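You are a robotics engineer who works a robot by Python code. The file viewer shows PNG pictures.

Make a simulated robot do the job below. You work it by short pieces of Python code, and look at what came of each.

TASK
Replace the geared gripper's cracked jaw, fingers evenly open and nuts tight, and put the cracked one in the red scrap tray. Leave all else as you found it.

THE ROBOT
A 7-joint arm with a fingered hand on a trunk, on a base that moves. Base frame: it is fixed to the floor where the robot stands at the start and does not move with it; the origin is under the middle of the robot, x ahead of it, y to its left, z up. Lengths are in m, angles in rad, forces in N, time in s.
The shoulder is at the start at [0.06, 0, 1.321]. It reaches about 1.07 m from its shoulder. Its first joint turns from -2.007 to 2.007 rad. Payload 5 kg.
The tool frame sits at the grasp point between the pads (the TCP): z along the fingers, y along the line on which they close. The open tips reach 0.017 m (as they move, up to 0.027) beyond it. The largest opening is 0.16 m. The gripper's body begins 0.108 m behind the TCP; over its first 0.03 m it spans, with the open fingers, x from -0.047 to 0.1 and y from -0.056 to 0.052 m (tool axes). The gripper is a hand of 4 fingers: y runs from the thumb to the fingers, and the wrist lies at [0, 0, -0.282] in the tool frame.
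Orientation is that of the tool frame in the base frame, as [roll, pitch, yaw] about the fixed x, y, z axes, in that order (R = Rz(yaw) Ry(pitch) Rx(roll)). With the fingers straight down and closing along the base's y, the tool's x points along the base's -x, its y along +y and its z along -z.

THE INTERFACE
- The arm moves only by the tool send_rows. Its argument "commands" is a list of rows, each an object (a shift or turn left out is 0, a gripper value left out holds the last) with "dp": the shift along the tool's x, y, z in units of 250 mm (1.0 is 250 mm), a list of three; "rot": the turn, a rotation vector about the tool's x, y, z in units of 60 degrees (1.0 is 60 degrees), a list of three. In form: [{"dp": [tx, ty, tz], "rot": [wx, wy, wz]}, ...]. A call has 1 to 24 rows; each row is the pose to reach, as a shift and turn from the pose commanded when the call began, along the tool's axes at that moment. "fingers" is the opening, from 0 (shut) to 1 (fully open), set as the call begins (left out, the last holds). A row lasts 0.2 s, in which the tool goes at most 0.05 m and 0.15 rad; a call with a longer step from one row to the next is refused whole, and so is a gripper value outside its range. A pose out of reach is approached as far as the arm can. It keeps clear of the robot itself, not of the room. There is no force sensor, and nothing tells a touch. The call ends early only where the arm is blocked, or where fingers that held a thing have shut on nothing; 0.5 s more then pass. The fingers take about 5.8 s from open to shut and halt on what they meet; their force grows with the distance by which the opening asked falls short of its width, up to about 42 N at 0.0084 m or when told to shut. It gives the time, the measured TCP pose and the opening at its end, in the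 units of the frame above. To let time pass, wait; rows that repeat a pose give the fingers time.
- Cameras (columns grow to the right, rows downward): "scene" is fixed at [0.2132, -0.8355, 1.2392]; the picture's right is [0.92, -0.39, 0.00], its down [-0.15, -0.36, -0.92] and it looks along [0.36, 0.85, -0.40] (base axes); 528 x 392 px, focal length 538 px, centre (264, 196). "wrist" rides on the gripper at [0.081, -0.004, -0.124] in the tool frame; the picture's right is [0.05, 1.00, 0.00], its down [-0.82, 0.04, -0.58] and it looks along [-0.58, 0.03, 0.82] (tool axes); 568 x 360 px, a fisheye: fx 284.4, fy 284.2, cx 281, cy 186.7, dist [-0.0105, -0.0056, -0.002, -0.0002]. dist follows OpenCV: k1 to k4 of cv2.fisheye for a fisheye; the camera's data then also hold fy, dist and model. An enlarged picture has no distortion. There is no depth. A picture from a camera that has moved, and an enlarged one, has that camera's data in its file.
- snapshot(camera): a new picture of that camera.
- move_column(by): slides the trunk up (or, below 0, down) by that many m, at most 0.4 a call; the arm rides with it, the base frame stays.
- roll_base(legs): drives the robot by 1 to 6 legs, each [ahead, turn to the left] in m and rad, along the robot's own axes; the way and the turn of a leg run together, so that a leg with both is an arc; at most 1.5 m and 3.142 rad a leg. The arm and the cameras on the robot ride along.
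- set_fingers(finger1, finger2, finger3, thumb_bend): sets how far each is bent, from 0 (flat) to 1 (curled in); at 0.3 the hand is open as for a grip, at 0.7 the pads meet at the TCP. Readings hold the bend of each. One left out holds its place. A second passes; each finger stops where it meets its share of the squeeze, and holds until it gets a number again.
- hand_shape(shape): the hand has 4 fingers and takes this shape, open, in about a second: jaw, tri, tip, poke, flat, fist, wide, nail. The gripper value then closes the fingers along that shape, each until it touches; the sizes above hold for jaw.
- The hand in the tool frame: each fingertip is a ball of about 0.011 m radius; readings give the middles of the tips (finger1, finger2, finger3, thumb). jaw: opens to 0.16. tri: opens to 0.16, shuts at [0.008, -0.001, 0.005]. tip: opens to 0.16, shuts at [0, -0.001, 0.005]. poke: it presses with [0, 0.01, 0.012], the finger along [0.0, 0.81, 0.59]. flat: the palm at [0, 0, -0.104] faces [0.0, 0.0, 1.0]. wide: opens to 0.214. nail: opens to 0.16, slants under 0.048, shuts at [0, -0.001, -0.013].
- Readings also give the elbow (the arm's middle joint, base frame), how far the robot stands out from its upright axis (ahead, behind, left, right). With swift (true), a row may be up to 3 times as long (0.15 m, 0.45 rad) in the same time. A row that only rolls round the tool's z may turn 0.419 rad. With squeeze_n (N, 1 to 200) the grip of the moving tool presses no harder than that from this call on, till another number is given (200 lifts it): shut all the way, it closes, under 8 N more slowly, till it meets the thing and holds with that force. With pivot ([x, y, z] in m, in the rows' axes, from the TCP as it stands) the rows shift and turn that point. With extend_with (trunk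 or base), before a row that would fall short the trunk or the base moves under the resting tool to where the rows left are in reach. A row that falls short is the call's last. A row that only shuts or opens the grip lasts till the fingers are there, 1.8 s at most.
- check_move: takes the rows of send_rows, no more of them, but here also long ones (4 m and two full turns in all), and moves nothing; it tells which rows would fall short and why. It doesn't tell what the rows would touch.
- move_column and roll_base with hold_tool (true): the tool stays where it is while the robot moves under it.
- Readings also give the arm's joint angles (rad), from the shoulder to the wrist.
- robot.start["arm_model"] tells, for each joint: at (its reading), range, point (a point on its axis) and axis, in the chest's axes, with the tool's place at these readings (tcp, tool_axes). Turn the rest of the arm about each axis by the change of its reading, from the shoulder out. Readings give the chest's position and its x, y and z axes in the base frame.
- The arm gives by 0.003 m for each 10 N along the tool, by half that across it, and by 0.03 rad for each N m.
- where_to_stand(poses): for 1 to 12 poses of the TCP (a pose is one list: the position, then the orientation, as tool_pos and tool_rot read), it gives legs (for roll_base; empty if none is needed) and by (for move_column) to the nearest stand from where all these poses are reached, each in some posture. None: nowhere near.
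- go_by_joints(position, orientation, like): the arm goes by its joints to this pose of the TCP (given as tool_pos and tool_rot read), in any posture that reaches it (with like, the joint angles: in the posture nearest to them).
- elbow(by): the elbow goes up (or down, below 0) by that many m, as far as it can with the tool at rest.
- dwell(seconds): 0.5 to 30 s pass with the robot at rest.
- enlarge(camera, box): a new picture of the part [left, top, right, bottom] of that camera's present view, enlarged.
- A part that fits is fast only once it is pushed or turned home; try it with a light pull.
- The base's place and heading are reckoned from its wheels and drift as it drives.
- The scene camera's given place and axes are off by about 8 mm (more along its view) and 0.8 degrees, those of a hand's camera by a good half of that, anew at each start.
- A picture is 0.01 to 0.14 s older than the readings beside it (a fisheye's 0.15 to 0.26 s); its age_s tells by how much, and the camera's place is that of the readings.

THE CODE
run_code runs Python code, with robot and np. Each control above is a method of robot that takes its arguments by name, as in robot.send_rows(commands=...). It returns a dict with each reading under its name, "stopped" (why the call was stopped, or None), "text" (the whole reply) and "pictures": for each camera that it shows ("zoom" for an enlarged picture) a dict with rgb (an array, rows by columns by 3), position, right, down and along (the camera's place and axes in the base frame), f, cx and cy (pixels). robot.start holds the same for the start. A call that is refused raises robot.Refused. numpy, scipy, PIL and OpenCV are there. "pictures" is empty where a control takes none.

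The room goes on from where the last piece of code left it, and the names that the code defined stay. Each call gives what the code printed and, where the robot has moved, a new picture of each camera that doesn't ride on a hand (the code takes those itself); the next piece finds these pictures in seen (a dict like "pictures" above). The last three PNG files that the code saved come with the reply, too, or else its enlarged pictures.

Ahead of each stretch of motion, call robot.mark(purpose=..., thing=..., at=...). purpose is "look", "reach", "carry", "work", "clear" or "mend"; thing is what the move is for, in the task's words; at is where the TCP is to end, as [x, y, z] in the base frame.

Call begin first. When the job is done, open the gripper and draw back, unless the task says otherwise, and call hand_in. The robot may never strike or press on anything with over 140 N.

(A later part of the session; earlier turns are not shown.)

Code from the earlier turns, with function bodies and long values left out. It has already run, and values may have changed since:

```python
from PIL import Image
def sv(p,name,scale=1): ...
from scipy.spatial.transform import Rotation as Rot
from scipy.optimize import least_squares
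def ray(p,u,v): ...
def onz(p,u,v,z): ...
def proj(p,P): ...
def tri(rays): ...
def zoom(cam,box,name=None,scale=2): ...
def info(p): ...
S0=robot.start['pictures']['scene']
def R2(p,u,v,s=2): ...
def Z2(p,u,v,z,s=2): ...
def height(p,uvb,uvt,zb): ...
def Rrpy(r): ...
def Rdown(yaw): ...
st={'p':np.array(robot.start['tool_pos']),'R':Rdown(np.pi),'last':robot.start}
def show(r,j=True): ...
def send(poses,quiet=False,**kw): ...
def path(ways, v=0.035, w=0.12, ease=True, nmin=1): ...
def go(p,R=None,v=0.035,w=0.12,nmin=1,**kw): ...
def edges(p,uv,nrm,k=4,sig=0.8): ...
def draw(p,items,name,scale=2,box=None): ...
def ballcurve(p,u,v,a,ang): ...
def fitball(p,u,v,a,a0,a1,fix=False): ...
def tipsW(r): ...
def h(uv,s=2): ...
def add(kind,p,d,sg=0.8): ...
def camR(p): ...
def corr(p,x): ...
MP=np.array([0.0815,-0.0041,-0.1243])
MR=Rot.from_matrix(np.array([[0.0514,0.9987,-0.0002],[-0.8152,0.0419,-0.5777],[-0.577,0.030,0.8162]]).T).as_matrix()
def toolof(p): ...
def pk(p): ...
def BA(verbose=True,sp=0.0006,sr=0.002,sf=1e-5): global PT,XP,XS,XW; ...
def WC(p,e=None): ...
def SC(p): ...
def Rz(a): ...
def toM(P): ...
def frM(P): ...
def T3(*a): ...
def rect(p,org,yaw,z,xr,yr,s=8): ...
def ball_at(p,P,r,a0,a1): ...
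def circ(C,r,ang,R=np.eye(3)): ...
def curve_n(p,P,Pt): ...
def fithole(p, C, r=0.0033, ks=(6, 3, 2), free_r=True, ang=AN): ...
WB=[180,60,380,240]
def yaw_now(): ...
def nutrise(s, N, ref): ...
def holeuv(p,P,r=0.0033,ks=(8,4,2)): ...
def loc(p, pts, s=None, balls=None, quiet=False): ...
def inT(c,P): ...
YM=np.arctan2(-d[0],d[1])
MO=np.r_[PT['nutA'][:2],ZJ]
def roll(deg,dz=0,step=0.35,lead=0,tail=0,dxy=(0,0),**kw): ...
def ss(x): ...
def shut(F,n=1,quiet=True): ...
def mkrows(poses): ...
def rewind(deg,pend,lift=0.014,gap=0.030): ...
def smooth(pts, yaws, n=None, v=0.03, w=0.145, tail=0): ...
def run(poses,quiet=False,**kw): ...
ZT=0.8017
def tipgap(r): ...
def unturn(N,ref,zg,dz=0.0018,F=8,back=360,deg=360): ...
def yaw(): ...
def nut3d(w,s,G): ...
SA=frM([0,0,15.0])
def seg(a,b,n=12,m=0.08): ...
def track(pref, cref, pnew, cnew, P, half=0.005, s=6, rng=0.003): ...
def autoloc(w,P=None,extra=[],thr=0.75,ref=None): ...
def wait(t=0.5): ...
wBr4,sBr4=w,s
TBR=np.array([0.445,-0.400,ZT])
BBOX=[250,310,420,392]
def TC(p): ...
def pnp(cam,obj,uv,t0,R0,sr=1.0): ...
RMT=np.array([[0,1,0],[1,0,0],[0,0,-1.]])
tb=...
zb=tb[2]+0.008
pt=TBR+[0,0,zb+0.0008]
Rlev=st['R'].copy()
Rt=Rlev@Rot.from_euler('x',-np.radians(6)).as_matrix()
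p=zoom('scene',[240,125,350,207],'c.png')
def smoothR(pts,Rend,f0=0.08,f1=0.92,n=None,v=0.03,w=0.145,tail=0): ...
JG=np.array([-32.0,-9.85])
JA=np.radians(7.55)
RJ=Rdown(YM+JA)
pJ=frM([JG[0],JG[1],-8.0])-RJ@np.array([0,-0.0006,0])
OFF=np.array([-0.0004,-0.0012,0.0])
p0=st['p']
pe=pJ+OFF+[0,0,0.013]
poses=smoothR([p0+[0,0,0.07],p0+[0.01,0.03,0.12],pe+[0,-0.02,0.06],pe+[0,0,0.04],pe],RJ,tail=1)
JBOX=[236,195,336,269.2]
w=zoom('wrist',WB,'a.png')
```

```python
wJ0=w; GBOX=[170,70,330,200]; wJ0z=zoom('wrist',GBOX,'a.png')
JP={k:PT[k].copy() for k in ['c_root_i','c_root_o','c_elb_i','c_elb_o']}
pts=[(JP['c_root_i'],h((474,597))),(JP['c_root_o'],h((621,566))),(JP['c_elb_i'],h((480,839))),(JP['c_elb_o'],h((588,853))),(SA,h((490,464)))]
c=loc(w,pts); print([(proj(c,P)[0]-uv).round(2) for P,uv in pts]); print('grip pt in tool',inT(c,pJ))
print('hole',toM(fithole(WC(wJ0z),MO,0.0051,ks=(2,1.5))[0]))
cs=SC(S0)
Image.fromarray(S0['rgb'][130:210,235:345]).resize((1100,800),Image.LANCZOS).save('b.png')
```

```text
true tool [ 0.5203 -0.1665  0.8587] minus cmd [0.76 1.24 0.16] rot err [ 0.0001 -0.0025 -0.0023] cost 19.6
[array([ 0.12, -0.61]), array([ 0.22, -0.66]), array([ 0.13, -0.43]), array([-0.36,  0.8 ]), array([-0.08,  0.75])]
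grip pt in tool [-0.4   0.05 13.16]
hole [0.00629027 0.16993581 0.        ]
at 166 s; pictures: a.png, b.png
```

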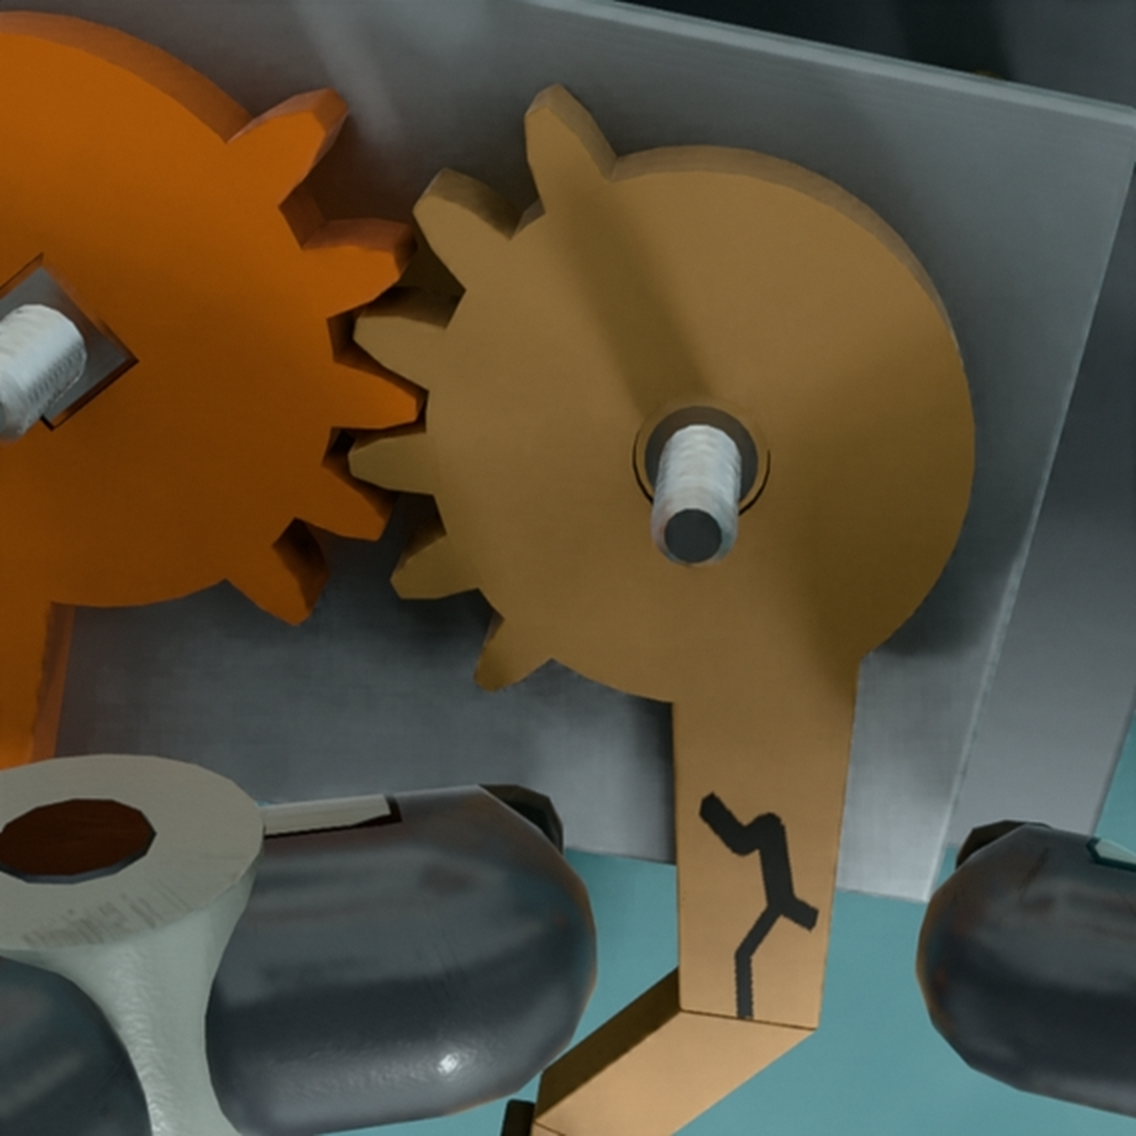

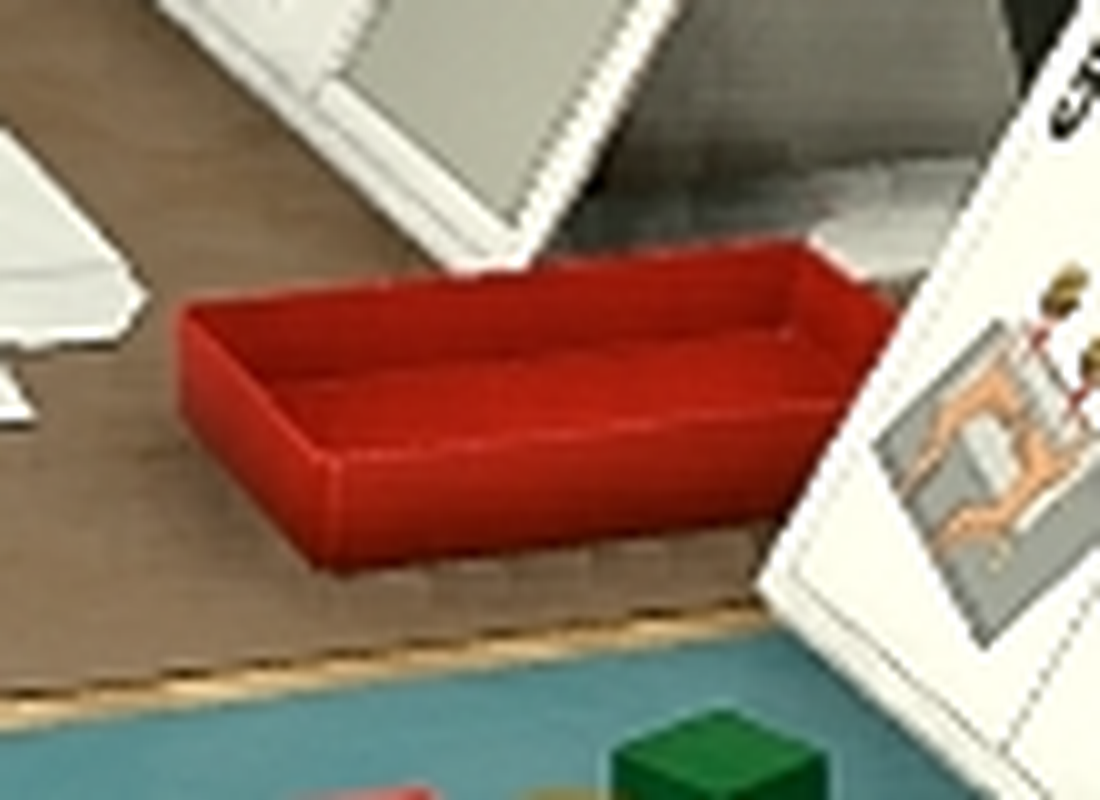

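```python
def S10(u,v): return (235+(u+.5)/10-.5,130+(v+.5)/10-.5)
Pb=onz(cs,*S10(333,578),ZT); o,d=ray(cs,*S10(333,458)); t=np.dot((Pb-o)[:2],d[:2])/np.dot(d[:2],d[:2]); zr=(o+t*d)[2]
print('tray',Pb,zr,[onz(cs,*S10(*uv),zr).round(3) for uv in[(333,458),(180,303),(803,236),(848,400)]])
print('card2 corner',onz(cs,*S10(490,300),ZT).round(3),'card1',onz(cs,*S10(765,608),ZT).round(3))
pg=np.r_[(st['p']+c['R']@[-0.0004,0.0,0])[:2],pJ[2]+0.0002]
poses=path([(pg,st['R'])],v=0.006); r=send(poses)
r=shut(12,quiet=False)
w=zoom('wrist',GBOX,'a.png'); s=zoom('scene',JBOX,'b.png')
```

```text
tray [0.63625183 0.16384208 0.8017    ] 0.8296583256215492 [array([0.636, 0.164, 0.83 ]), array([0.644, 0.271, 0.83 ]), array([0.8  , 0.257, 0.83 ]), array([0.756, 0.152, 0.83 ])]
card2 corner [0.745 0.318 0.802] card1 [0.715 0.111 0.802]
t 167.0 pos [0.5189, -0.1661, 0.8477] rot [-3.141, 0.004, -0.016] gap 0.0242 stop None cmd [ 0.5192 -0.1677  0.8458]
  tips [[0.0305, 0.1239, -0.0147], [-0.0006, 0.0231, -0.012], [-0.0298, 0.1247, -0.0155], [0.0002, -0.0244, -0.0137]] 
  q [-0.086, 1.096, -0.501, 1.874, 0.974, 0.574, 0.209]
t 168.5 pos [0.5198, -0.1659, 0.8468] rot [-3.141, 0.002, -0.016] gap 0.0073 stop None cmd [ 0.5192 -0.1677  0.8458]
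  tips [[0.0305, 0.116, -0.007], [0.001, 0.0127, -0.0128], [-0.0299, 0.1158, -0.0079], [0.0001, -0.0185, -0.0136]] 
  q [-0.086, 1.093, -0.503, 1.874, 0.974, 0.574, 0.209]
at 169 s; pictures: scene, a.png, b.png
```

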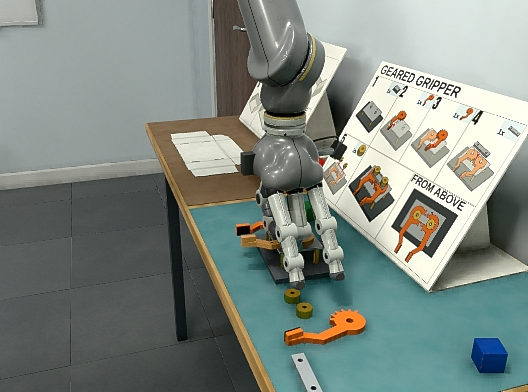

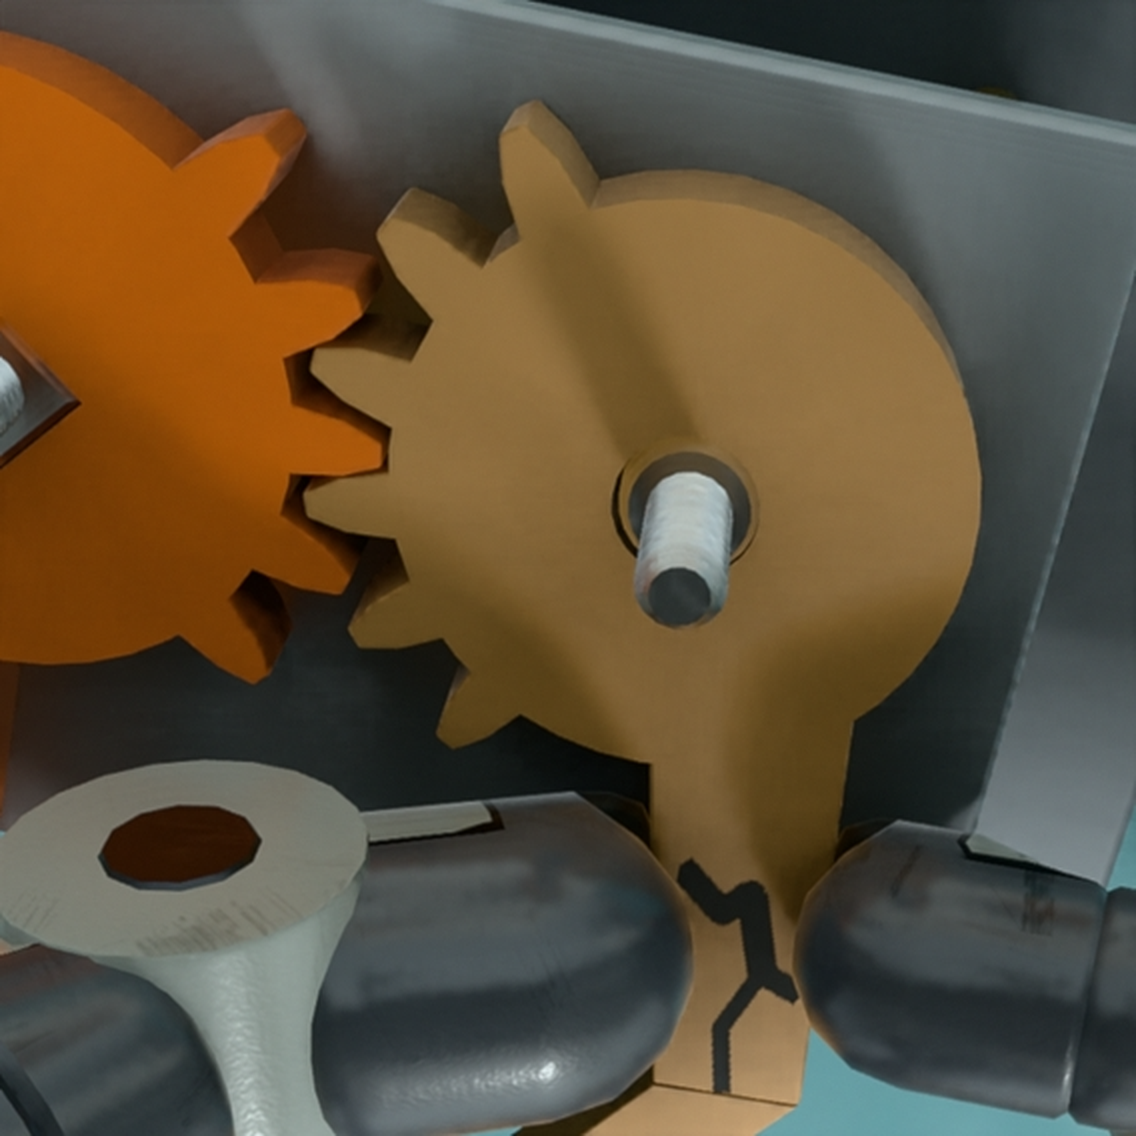

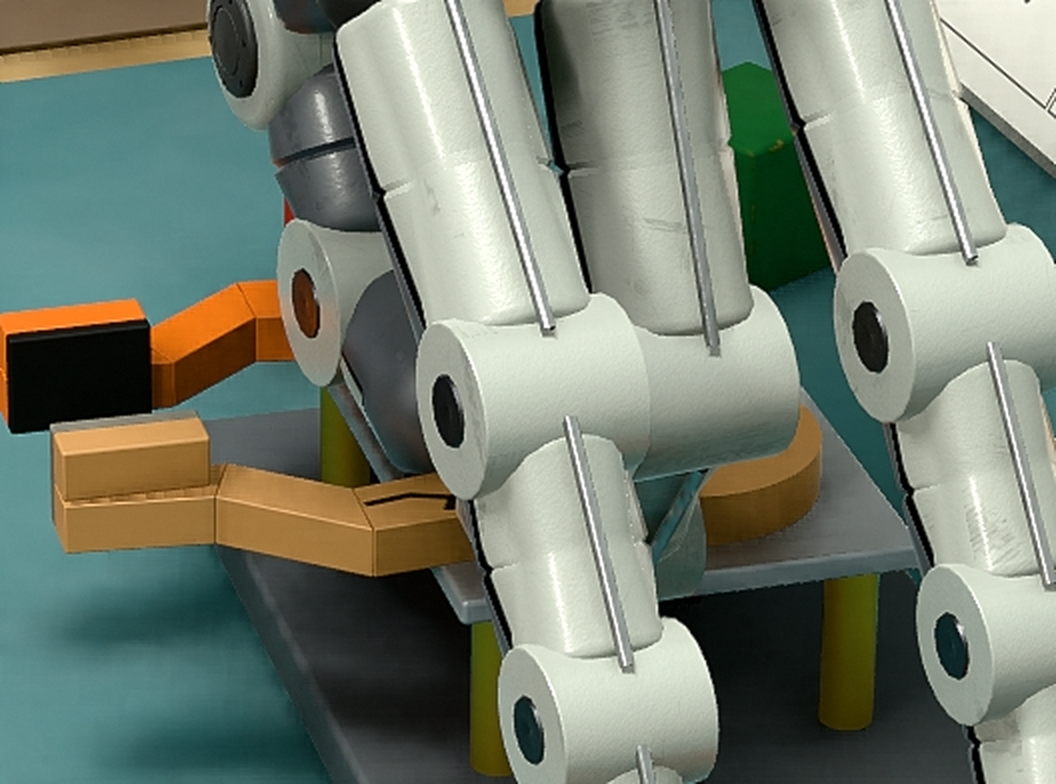

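```python
wJ1=w; cmdJ=st['p'].copy()
TRAY=np.array([0.718,0.2105,ZT])
robot.mark(purpose='carry',thing='cracked jaw',at=(TRAY+[0,0,0.01]).tolist())
ty=st['R'][:,1]
r=send([(st['p']+ty*0.0008+[0,0,z],st['R']) for z in(0.001,0.003,0.005,0.005)])
w=zoom('wrist',GBOX,'a.png'); s=zoom('scene',JBOX,'b.png')
```

```text
t 169.5 pos [0.5174, -0.1658, 0.8506] rot [-3.141, 0.002, -0.016] gap 0.0055 stop None cmd [ 0.5191 -0.1685  0.8508]
  tips [[0.0305, 0.0965, 0.0026], [0.0002, 0.0116, -0.0116], [-0.0299, 0.0971, 0.0033], [0.0001, -0.0178, -0.0134]] 
  q [-0.086, 1.087, -0.506, 1.88, 0.969, 0.578, 0.209]
at 170 s; pictures: scene, a.png, b.png
```

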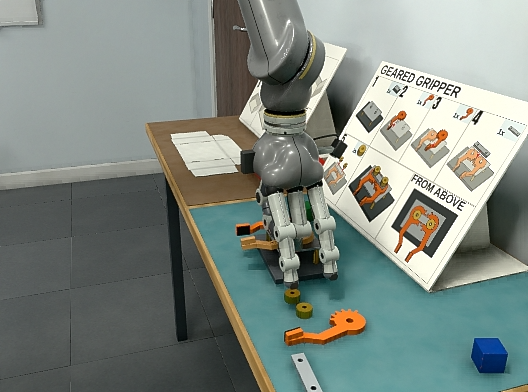

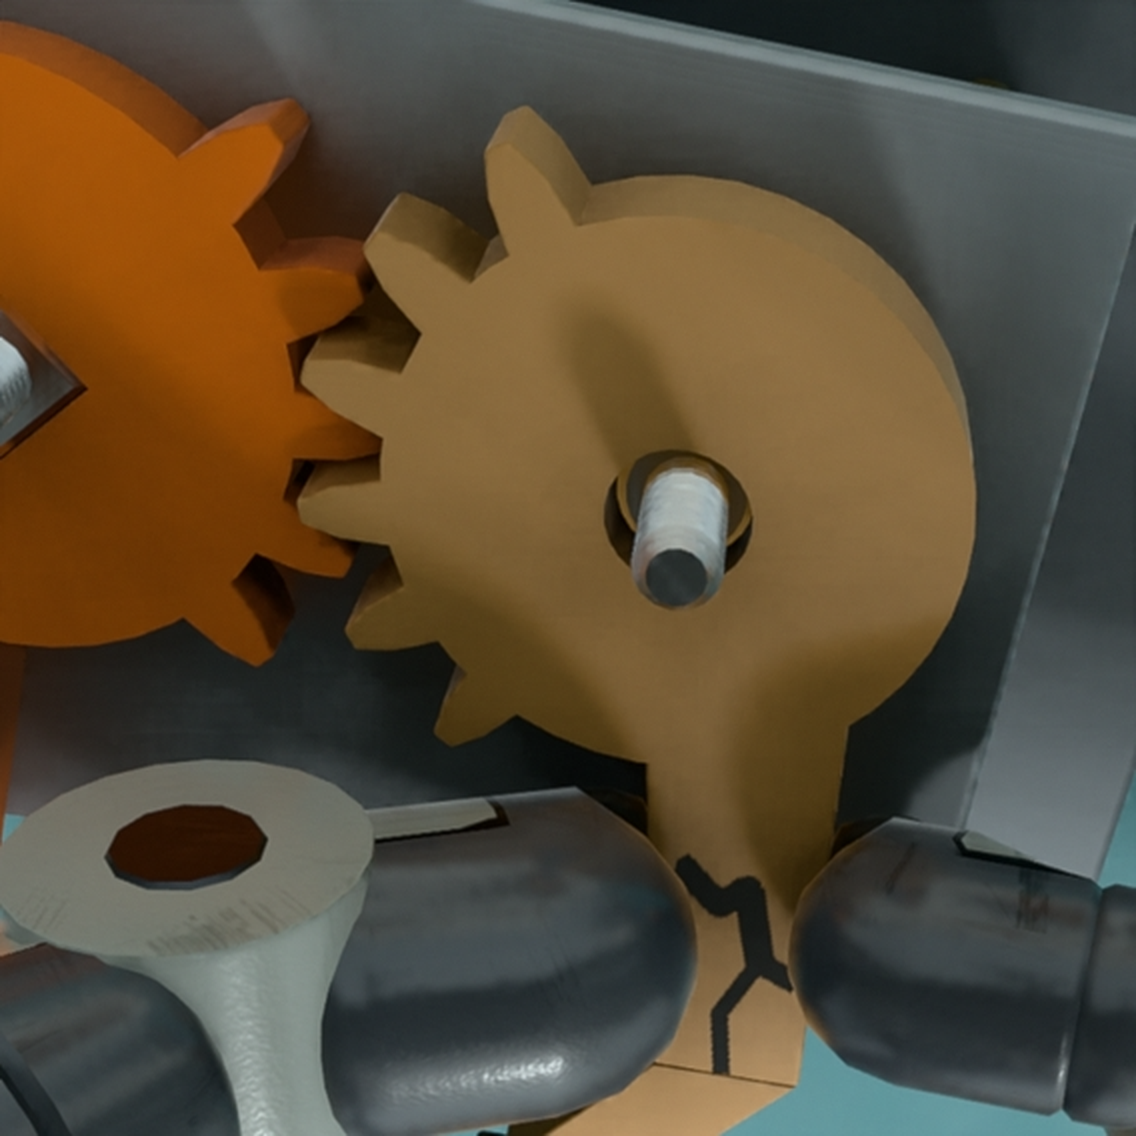

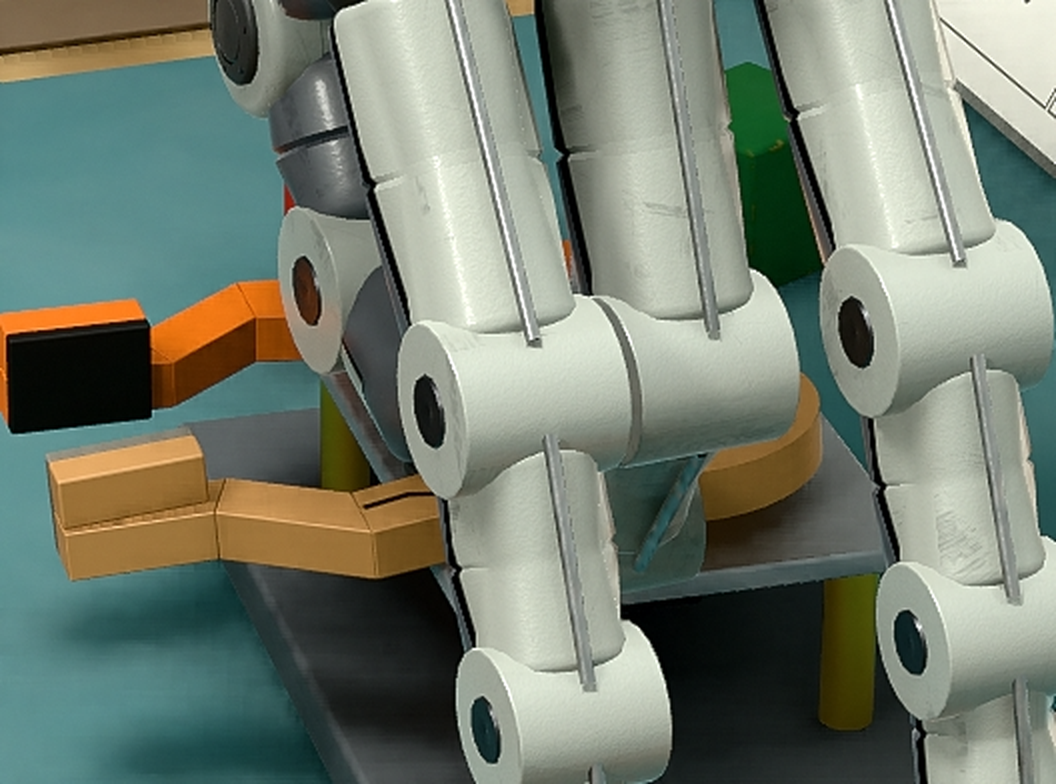

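```python
wJ2=w
r=send([(st['p']+ty*0.0003+[0,0,z],st['R']) for z in(0.001,0.003,0.006,0.008,0.008)])
w=zoom('wrist',GBOX,'a.png'); s=zoom('scene',JBOX,'b.png')
```

```text
t 170.6 pos [0.5177, -0.1677, 0.8607] rot [3.141, 0.002, -0.016] gap 0.0055 stop None cmd [ 0.5191 -0.1688  0.8588]
  tips [[0.0296, 0.0954, 0.0043], [0.0002, 0.0116, -0.0116], [-0.0299, 0.0954, 0.0044], [0.0001, -0.0178, -0.0134]] 
  q [-0.094, 1.066, -0.517, 1.892, 0.953, 0.588, 0.216]
at 171 s; pictures: scene, a.png, b.png
```

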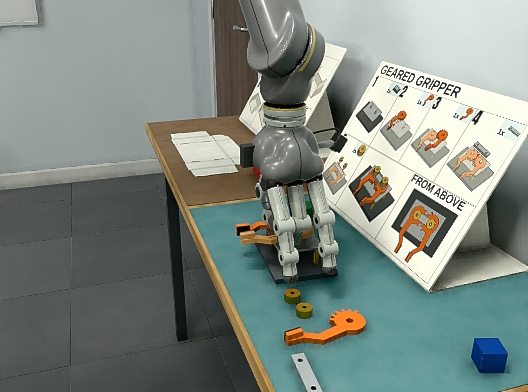

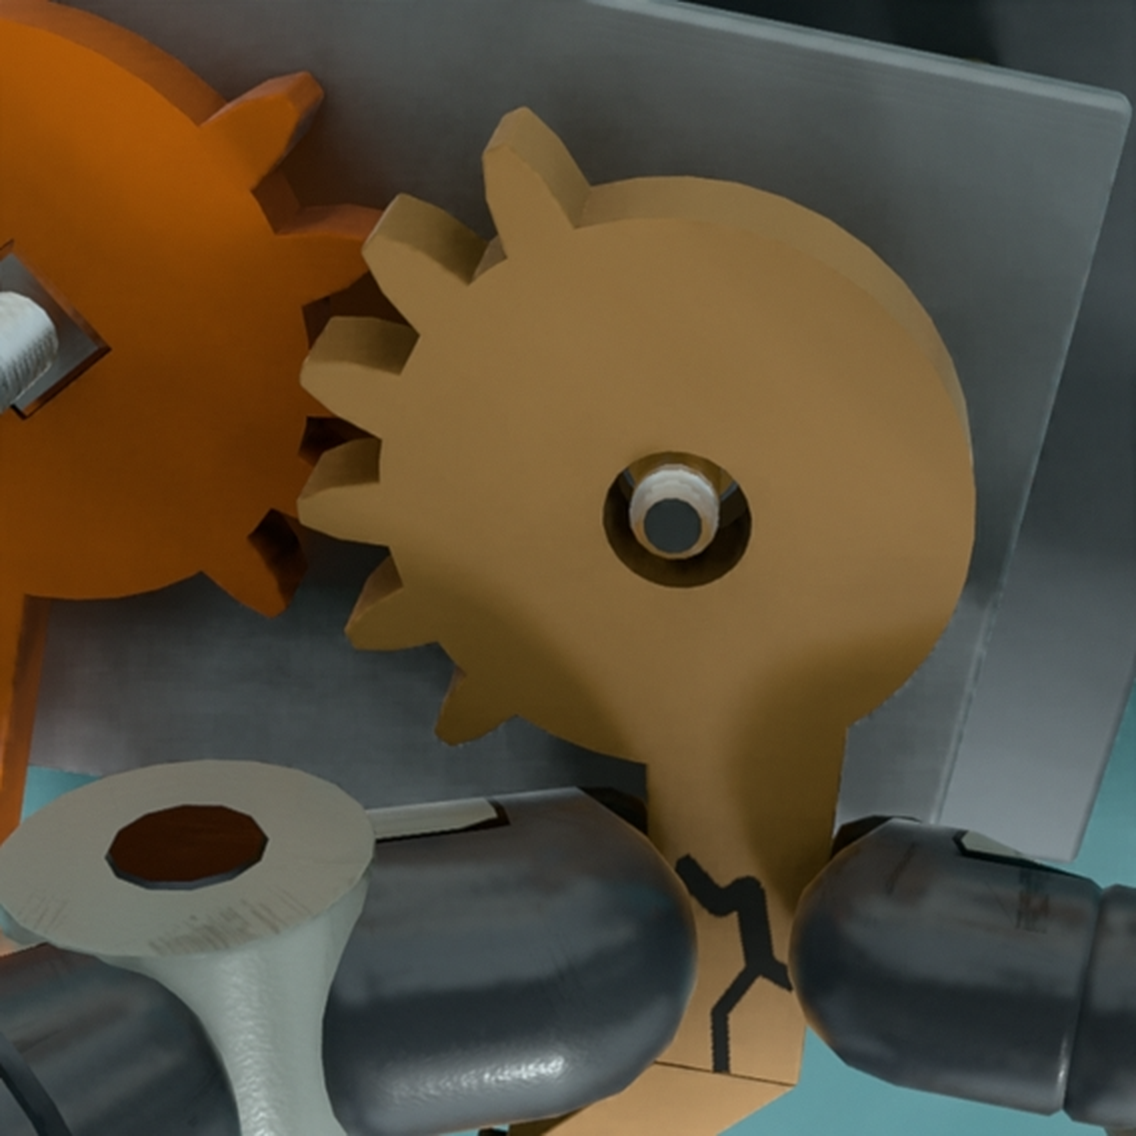

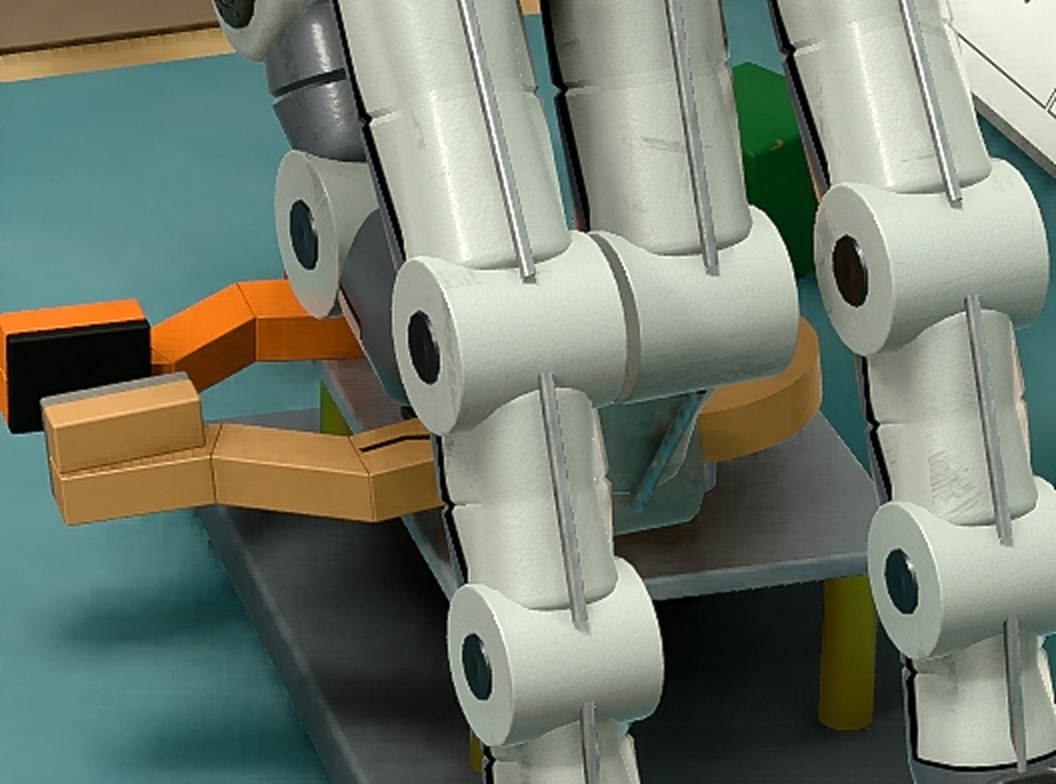

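```python
wJ3,sJ3=w,s
cb=WC(wBr4); csb=SC(sBr4)
for uv,x in [((157,223),-0.0135),((739,171),-0.0112),((157,311),-0.0135),((728,242),-0.0112)]:
    o,d=R2(csb,*uv); o=cb['R'].T@(o-cb['t']); d=cb['R'].T@d; print(((o+d*(x-o[0])/d[0])*1000).round(1))
RT=Rdown(-0.42)@Rot.from_euler('x',-np.radians(12)).as_matrix()
pT=np.array([0.705,0.200,0.812]); pe=pT+[0,0,0.05]
print(robot.check_move(commands=mkrows([(st['p']+[0,0,0.04],st['R']),(pe,RT),(pT,RT)]))['text'])
p0=st['p'].copy(); R0=st['R'].copy()
lift=[(p0+[0,0,z],R0) for z in(0.002,0.006,0.011,0.016)]
st['p']=lift[-1][0]
poses=smoothR([p0+[0,0,0.06],np.array([0.55,0.08,0.93]),np.array([0.60,0.21,0.92]),pe+[-0.01,0,0.03],pe],RT,0.1,0.85,tail=1); st['p']=p0
poses=lift+poses
for p,R in poses[4::2]: print(p.round(3),'f1',(p+R@[0.03,0.095,0.004]).round(3),'cam',(p+R@[0.1,0,-0.125]).round(3))
```

```text
[-13.5 -39.2 -21.1]
[-11.2  41.1 -18.6]
[-13.5 -39.1  -8.7]
[-11.2  40.   -8.4]
every row is in reach
fingertips at the last pose, as now bent (base frame): [[0.694, 0.104, 0.828], [0.701, 0.193, 0.827], [0.639, 0.128, 0.827], [0.713, 0.22, 0.822]]
[ 0.519 -0.169  0.876] f1 [ 0.548 -0.264  0.872] cam [ 0.619 -0.17   1.001]
[ 0.52  -0.164  0.884] f1 [ 0.548 -0.26   0.88 ] cam [ 0.62  -0.166  1.009]
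[ 0.524 -0.138  0.897] f1 [ 0.549 -0.234  0.894] cam [ 0.624 -0.141  1.022]
[ 0.531 -0.092  0.907] f1 [ 0.553 -0.19   0.906] cam [ 0.632 -0.097  1.031]
[ 0.543 -0.037  0.914] f1 [ 0.561 -0.136  0.915] cam [ 0.644 -0.043  1.038]
[0.558 0.019 0.917] f1 [ 0.572 -0.079  0.92 ] cam [0.66  0.012 1.04 ]
[0.577 0.073 0.916] f1 [ 0.586 -0.027  0.922] cam [0.679 0.064 1.04 ]
[0.598 0.118 0.914] f1 [0.604 0.019 0.921] cam [0.7   0.108 1.037]
[0.622 0.154 0.908] f1 [0.623 0.054 0.918] cam [0.724 0.141 1.031]
[0.646 0.178 0.9  ] f1 [0.643 0.079 0.912] cam [0.748 0.164 1.023]
[0.669 0.193 0.891] f1 [0.662 0.094 0.904] cam [0.771 0.177 1.013]
[0.688 0.199 0.88 ] f1 [0.678 0.101 0.895] cam [0.79  0.182 1.002]
[0.701 0.2   0.869] f1 [0.69  0.102 0.885] cam [0.803 0.183 0.991]
[0.705 0.2   0.863] f1 [0.694 0.102 0.879] cam [0.807 0.183 0.985]
[0.705 0.2   0.862] f1 [0.694 0.102 0.878] cam [0.807 0.183 0.984]
at 171 s; pictures: scene
```

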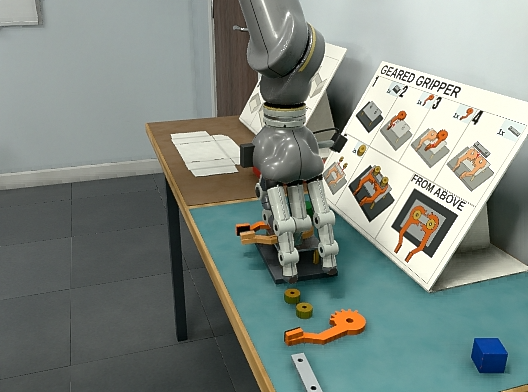

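```python
r=run(poses)
TRB=[240,125,350,207]
W=robot.snapshot(camera='wrist')['pictures']['wrist']; sv(W,'c.png',2)
w=zoom('wrist',[130,20,430,320],'a.png'); s=zoom('scene',TRB,'b.png')
```

```text
t 177.7 pos [0.705, 0.2029, 0.8626] rot [2.931, -0.002, -0.42] gap 0.0053 stop None cmd [0.705 0.2   0.862]
  tips [[0.0296, 0.0954, 0.0043], [0.0002, 0.0116, -0.0116], [-0.0299, 0.0954, 0.0044], [0.0001, -0.0178, -0.0134]] 
  q [-0.714, 1.545, -0.885, 0.88, 0.466, 1.384, 1.662]
at 178 s; pictures: scene, c.png, a.png, b.png
```

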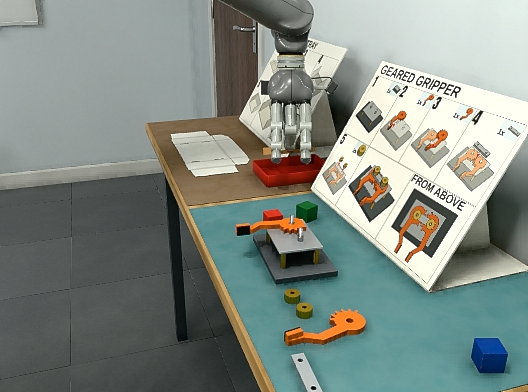

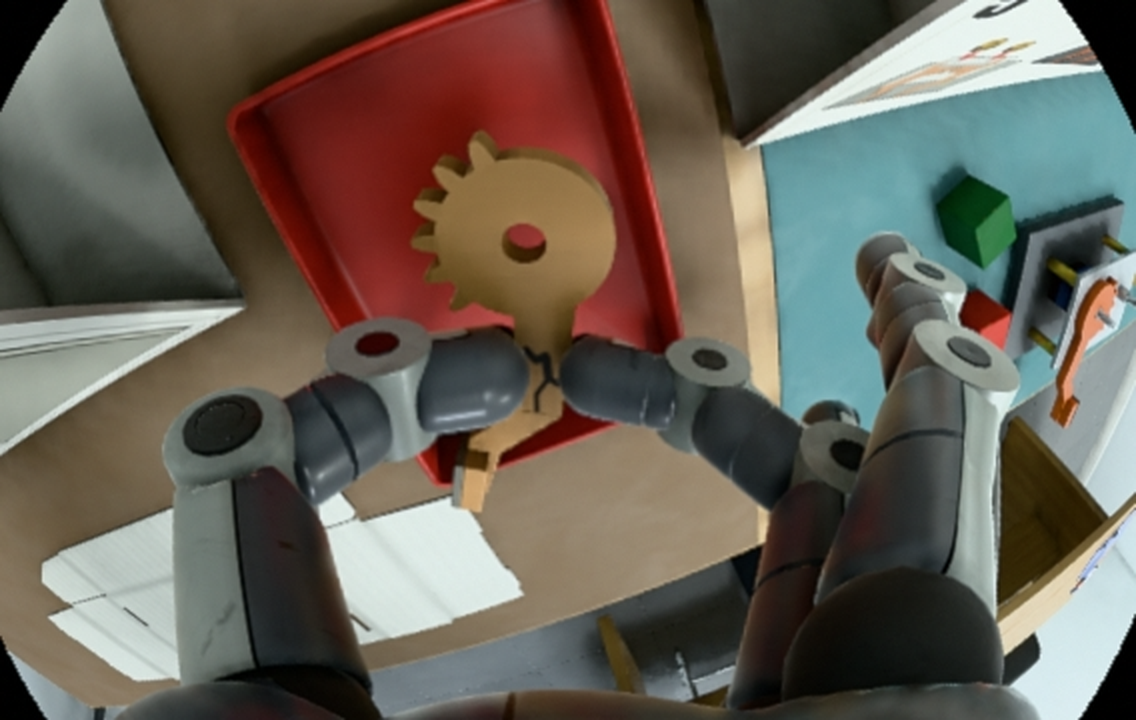

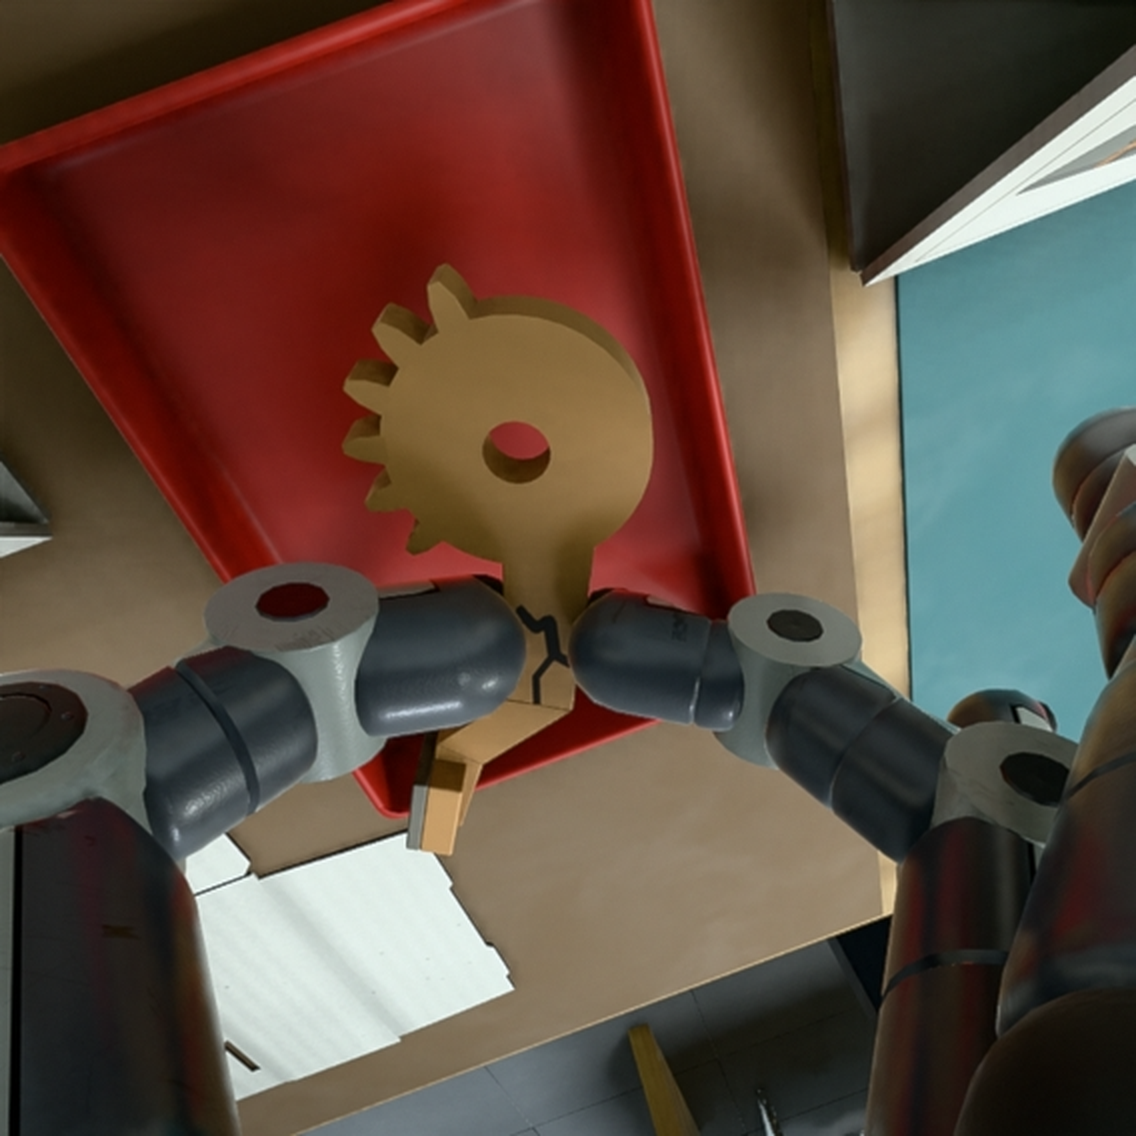

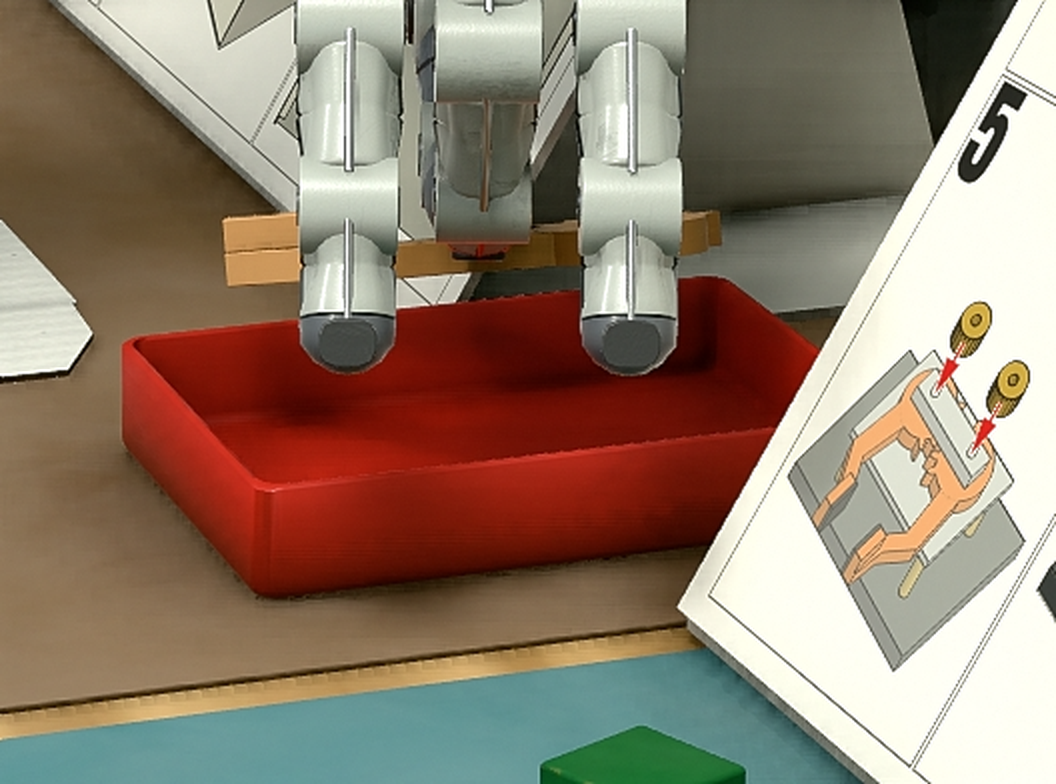

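```python
c=WC(w); cW=WC(W); cs=SC(s)
print(tri([R2(c,388,818),R2(cs,122,339)]),tri([R2(cW,226,112),R2(cs,722,275)]),tri([R2(c,866,286),R2(cs,679,607)]))
zr=0.830
print([Z2(c,*uv,zr).round(4) for uv in[(388,818),(655,719),(652,0),(755,592),(0,146),(400,0),(0,255),(222,582)]])
print('card edge',Z2(c,1136,76,0.9).round(3), c['t'])
n1,n2=Z2(c,652,0,zr),Z2(c,755,592,zr); ut=(n1-n2)/np.linalg.norm(n1-n2); vt=np.cross([0,0,1],ut)
U0=np.mean([Z2(c,*uv,zr)@ut for uv in[(388,818),(655,719)]]); U1=np.mean([Z2(c,*uv,zr)@ut for uv in[(0,146),(400,0)]]); V0=n1@vt; V1=np.mean([Z2(c,*uv,zr)@vt for uv in[(0,255),(222,582)]])
print(ut,U1-U0,V1-V0)
def caps(a,b,r,n=6): return [(np.array(a)+(np.array(b)-np.array(a))*t,r) for t in np.linspace(0,1,n)]
def handS(o):
    S=caps((0,12+o,-11.6),(0,39+o,-18.6),10.5)+caps((0,39+o,-18.6),(0,58+o,-48),11)+caps((0,-18-o,-13.5),(0,-40-o,-20),12.3)+caps((0,-40-o,-20),(0,-60-o,-52),14)
    S+=[(np.array((x,39+o,-18.6)),10.3) for x in(-5,5)]+[(np.array((x,-40-o,-20)),12.4) for x in(-6,6)]+[(np.array((0,-16-o,0.)),1.),(np.array((0,-24-o,0.)),1.)]
    return S
jaw=[(np.array(p,float),r) for p,r in[((-60,-16,6),5),((-60,-23,6),5),((-20,3,1),5),((33,11,-5),4.5),((50,-5,-7),4.5),((45,7,-6),4.5),((38,-28,-5),4.5),((53,-17,-7),4.5)]]
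def clear(p,R,S):
    P=p+np.array([q for q,r in S])/1000@R.T; rr=np.array([r for q,r in S])/1000
    u,v=P@ut,P@vt; dz=np.maximum(P[:,2]-zr,0)
    dw=np.min([np.maximum(np.abs(x-x0)-0.0015,0) for x,x0 in((u,U0+.0015),(u,U1-.0015),(v,V0+.0015),(v,V1-.0015))],0)
    return (np.hypot(dw,dz)-rr).min(),(P[:,2]-rr-0.8047).min()
for z in(0.810,0.812,0.814,0.816,0.818):
    best=max([(min(clear(np.array([x,y,z]),RT,S)[0] for S in(handS(0),handS(4),jaw)),x,y) for x in(0.712,) for y in np.arange(0.175,0.215,0.001)])
    p=np.array([best[1],best[2],z]); print(z,np.round(best,4),'floor',np.round([clear(p,RT,handS(0))[1],clear(p,RT,jaw)[1]],4),'f1',(p+RT@[0.03,0.095,0.004]).round(3),(p+RT@[0.03,0.125,-0.014]).round(3))
```

```text
(array([0.6422434 , 0.26831319, 0.82942861]), [5.304475107535395e-05, 5.304475107554489e-05]) (array([0.79950506, 0.25535711, 0.82903537]), [0.00042975124517342114, 0.0004297512451732452]) (array([0.71284693, 0.11059552, 0.80684616]), [0.0005085217269971114, 0.0005085217269971384])
[array([0.6428, 0.268 , 0.83  ]), array([0.6372, 0.1932, 0.83  ]), array([0.78 , 0.149, 0.83 ]), array([0.663 , 0.1588, 0.83  ]), array([0.7987, 0.2479, 0.83  ]), array([0.7935, 0.1853, 0.83  ]), array([0.787 , 0.2582, 0.83  ]), array([0.7221, 0.2632, 0.83  ])]
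card edge [0.762 0.123 0.9  ] [0.70472161 0.20190941 0.86253898]
[ 0.99650573 -0.08352441  0.        ] 0.1567655124596754 0.1091386110863305
0.81 [-0.0039  0.712   0.194 ] floor [-0.0007 -0.0104] f1 [0.701 0.096 0.826] [0.691 0.073 0.85 ]
0.812 [-0.0024  0.712   0.194 ] floor [ 0.0013 -0.0084] f1 [0.701 0.096 0.828] [0.691 0.073 0.852]
0.814 [-0.0009  0.712   0.194 ] floor [ 0.0033 -0.0064] f1 [0.701 0.096 0.83 ] [0.691 0.073 0.854]
0.816 [0.0008 0.712  0.193 ] floor [ 0.0053 -0.0044] f1 [0.701 0.095 0.832] [0.691 0.072 0.856]
0.818 [0.0024 0.712  0.193 ] floor [ 0.0073 -0.0024] f1 [0.701 0.095 0.834] [0.691 0.072 0.858]
at 178 s; pictures: none, as the robot has not moved
```

```python
pT=np.array([0.710,0.1915,0.8185])
r=go(pT,v=0.009)
robot.mark(purpose='clear',thing='cracked jaw',at=(pT+[0,0,0.05]).tolist())
r=send([(st['p'],st['R'])],fingers=0.019/0.16)
s=zoom('scene',TRB,'c.png',1)
r=go(pT+[-0.002,0.003,0.035],v=0.009)
w=zoom('wrist',[130,20,430,320],'a.png',1); s=zoom('scene',TRB,'b.png')
```

```text
t 179.4 pos [0.7095, 0.1915, 0.8197] rot [2.931, 0.0, -0.42] gap 0.0055 stop None cmd [0.71   0.1915 0.8185]
  tips [[0.0296, 0.0954, 0.0043], [0.0005, 0.0131, -0.0123], [-0.0299, 0.0954, 0.0044], [0.0001, -0.0178, -0.0134]] 
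  q [-0.66, 1.632, -0.873, 0.773, 0.476, 1.361, 1.7]
t 180.9 pos [0.7096, 0.192, 0.82] rot [2.933, -0.002, -0.42] gap 0.0187 stop None cmd [0.71   0.1915 0.8185]
  tips [[0.0301, 0.1233, -0.0142], [-0.0004, 0.0203, -0.0118], [-0.03, 0.1252, -0.0154], [0.0001, -0.0216, -0.0135]] 
  q [-0.661, 1.632, -0.873, 0.775, 0.478, 1.358, 1.7]
t 182.4 pos [0.7079, 0.1961, 0.8542] rot [2.933, 0.0, -0.418] gap 0.0187 stop None cmd [0.708  0.1945 0.8535]
  tips [[0.0303, 0.125, -0.0156], [-0.0004, 0.0203, -0.0118], [-0.03, 0.1252, -0.0154], [0.0001, -0.0216, -0.0135]] 
  q [-0.696, 1.557, -0.873, 0.862, 0.463, 1.37, 1.669]
at 182 s; pictures: scene, c.png, a.png, b.png
```

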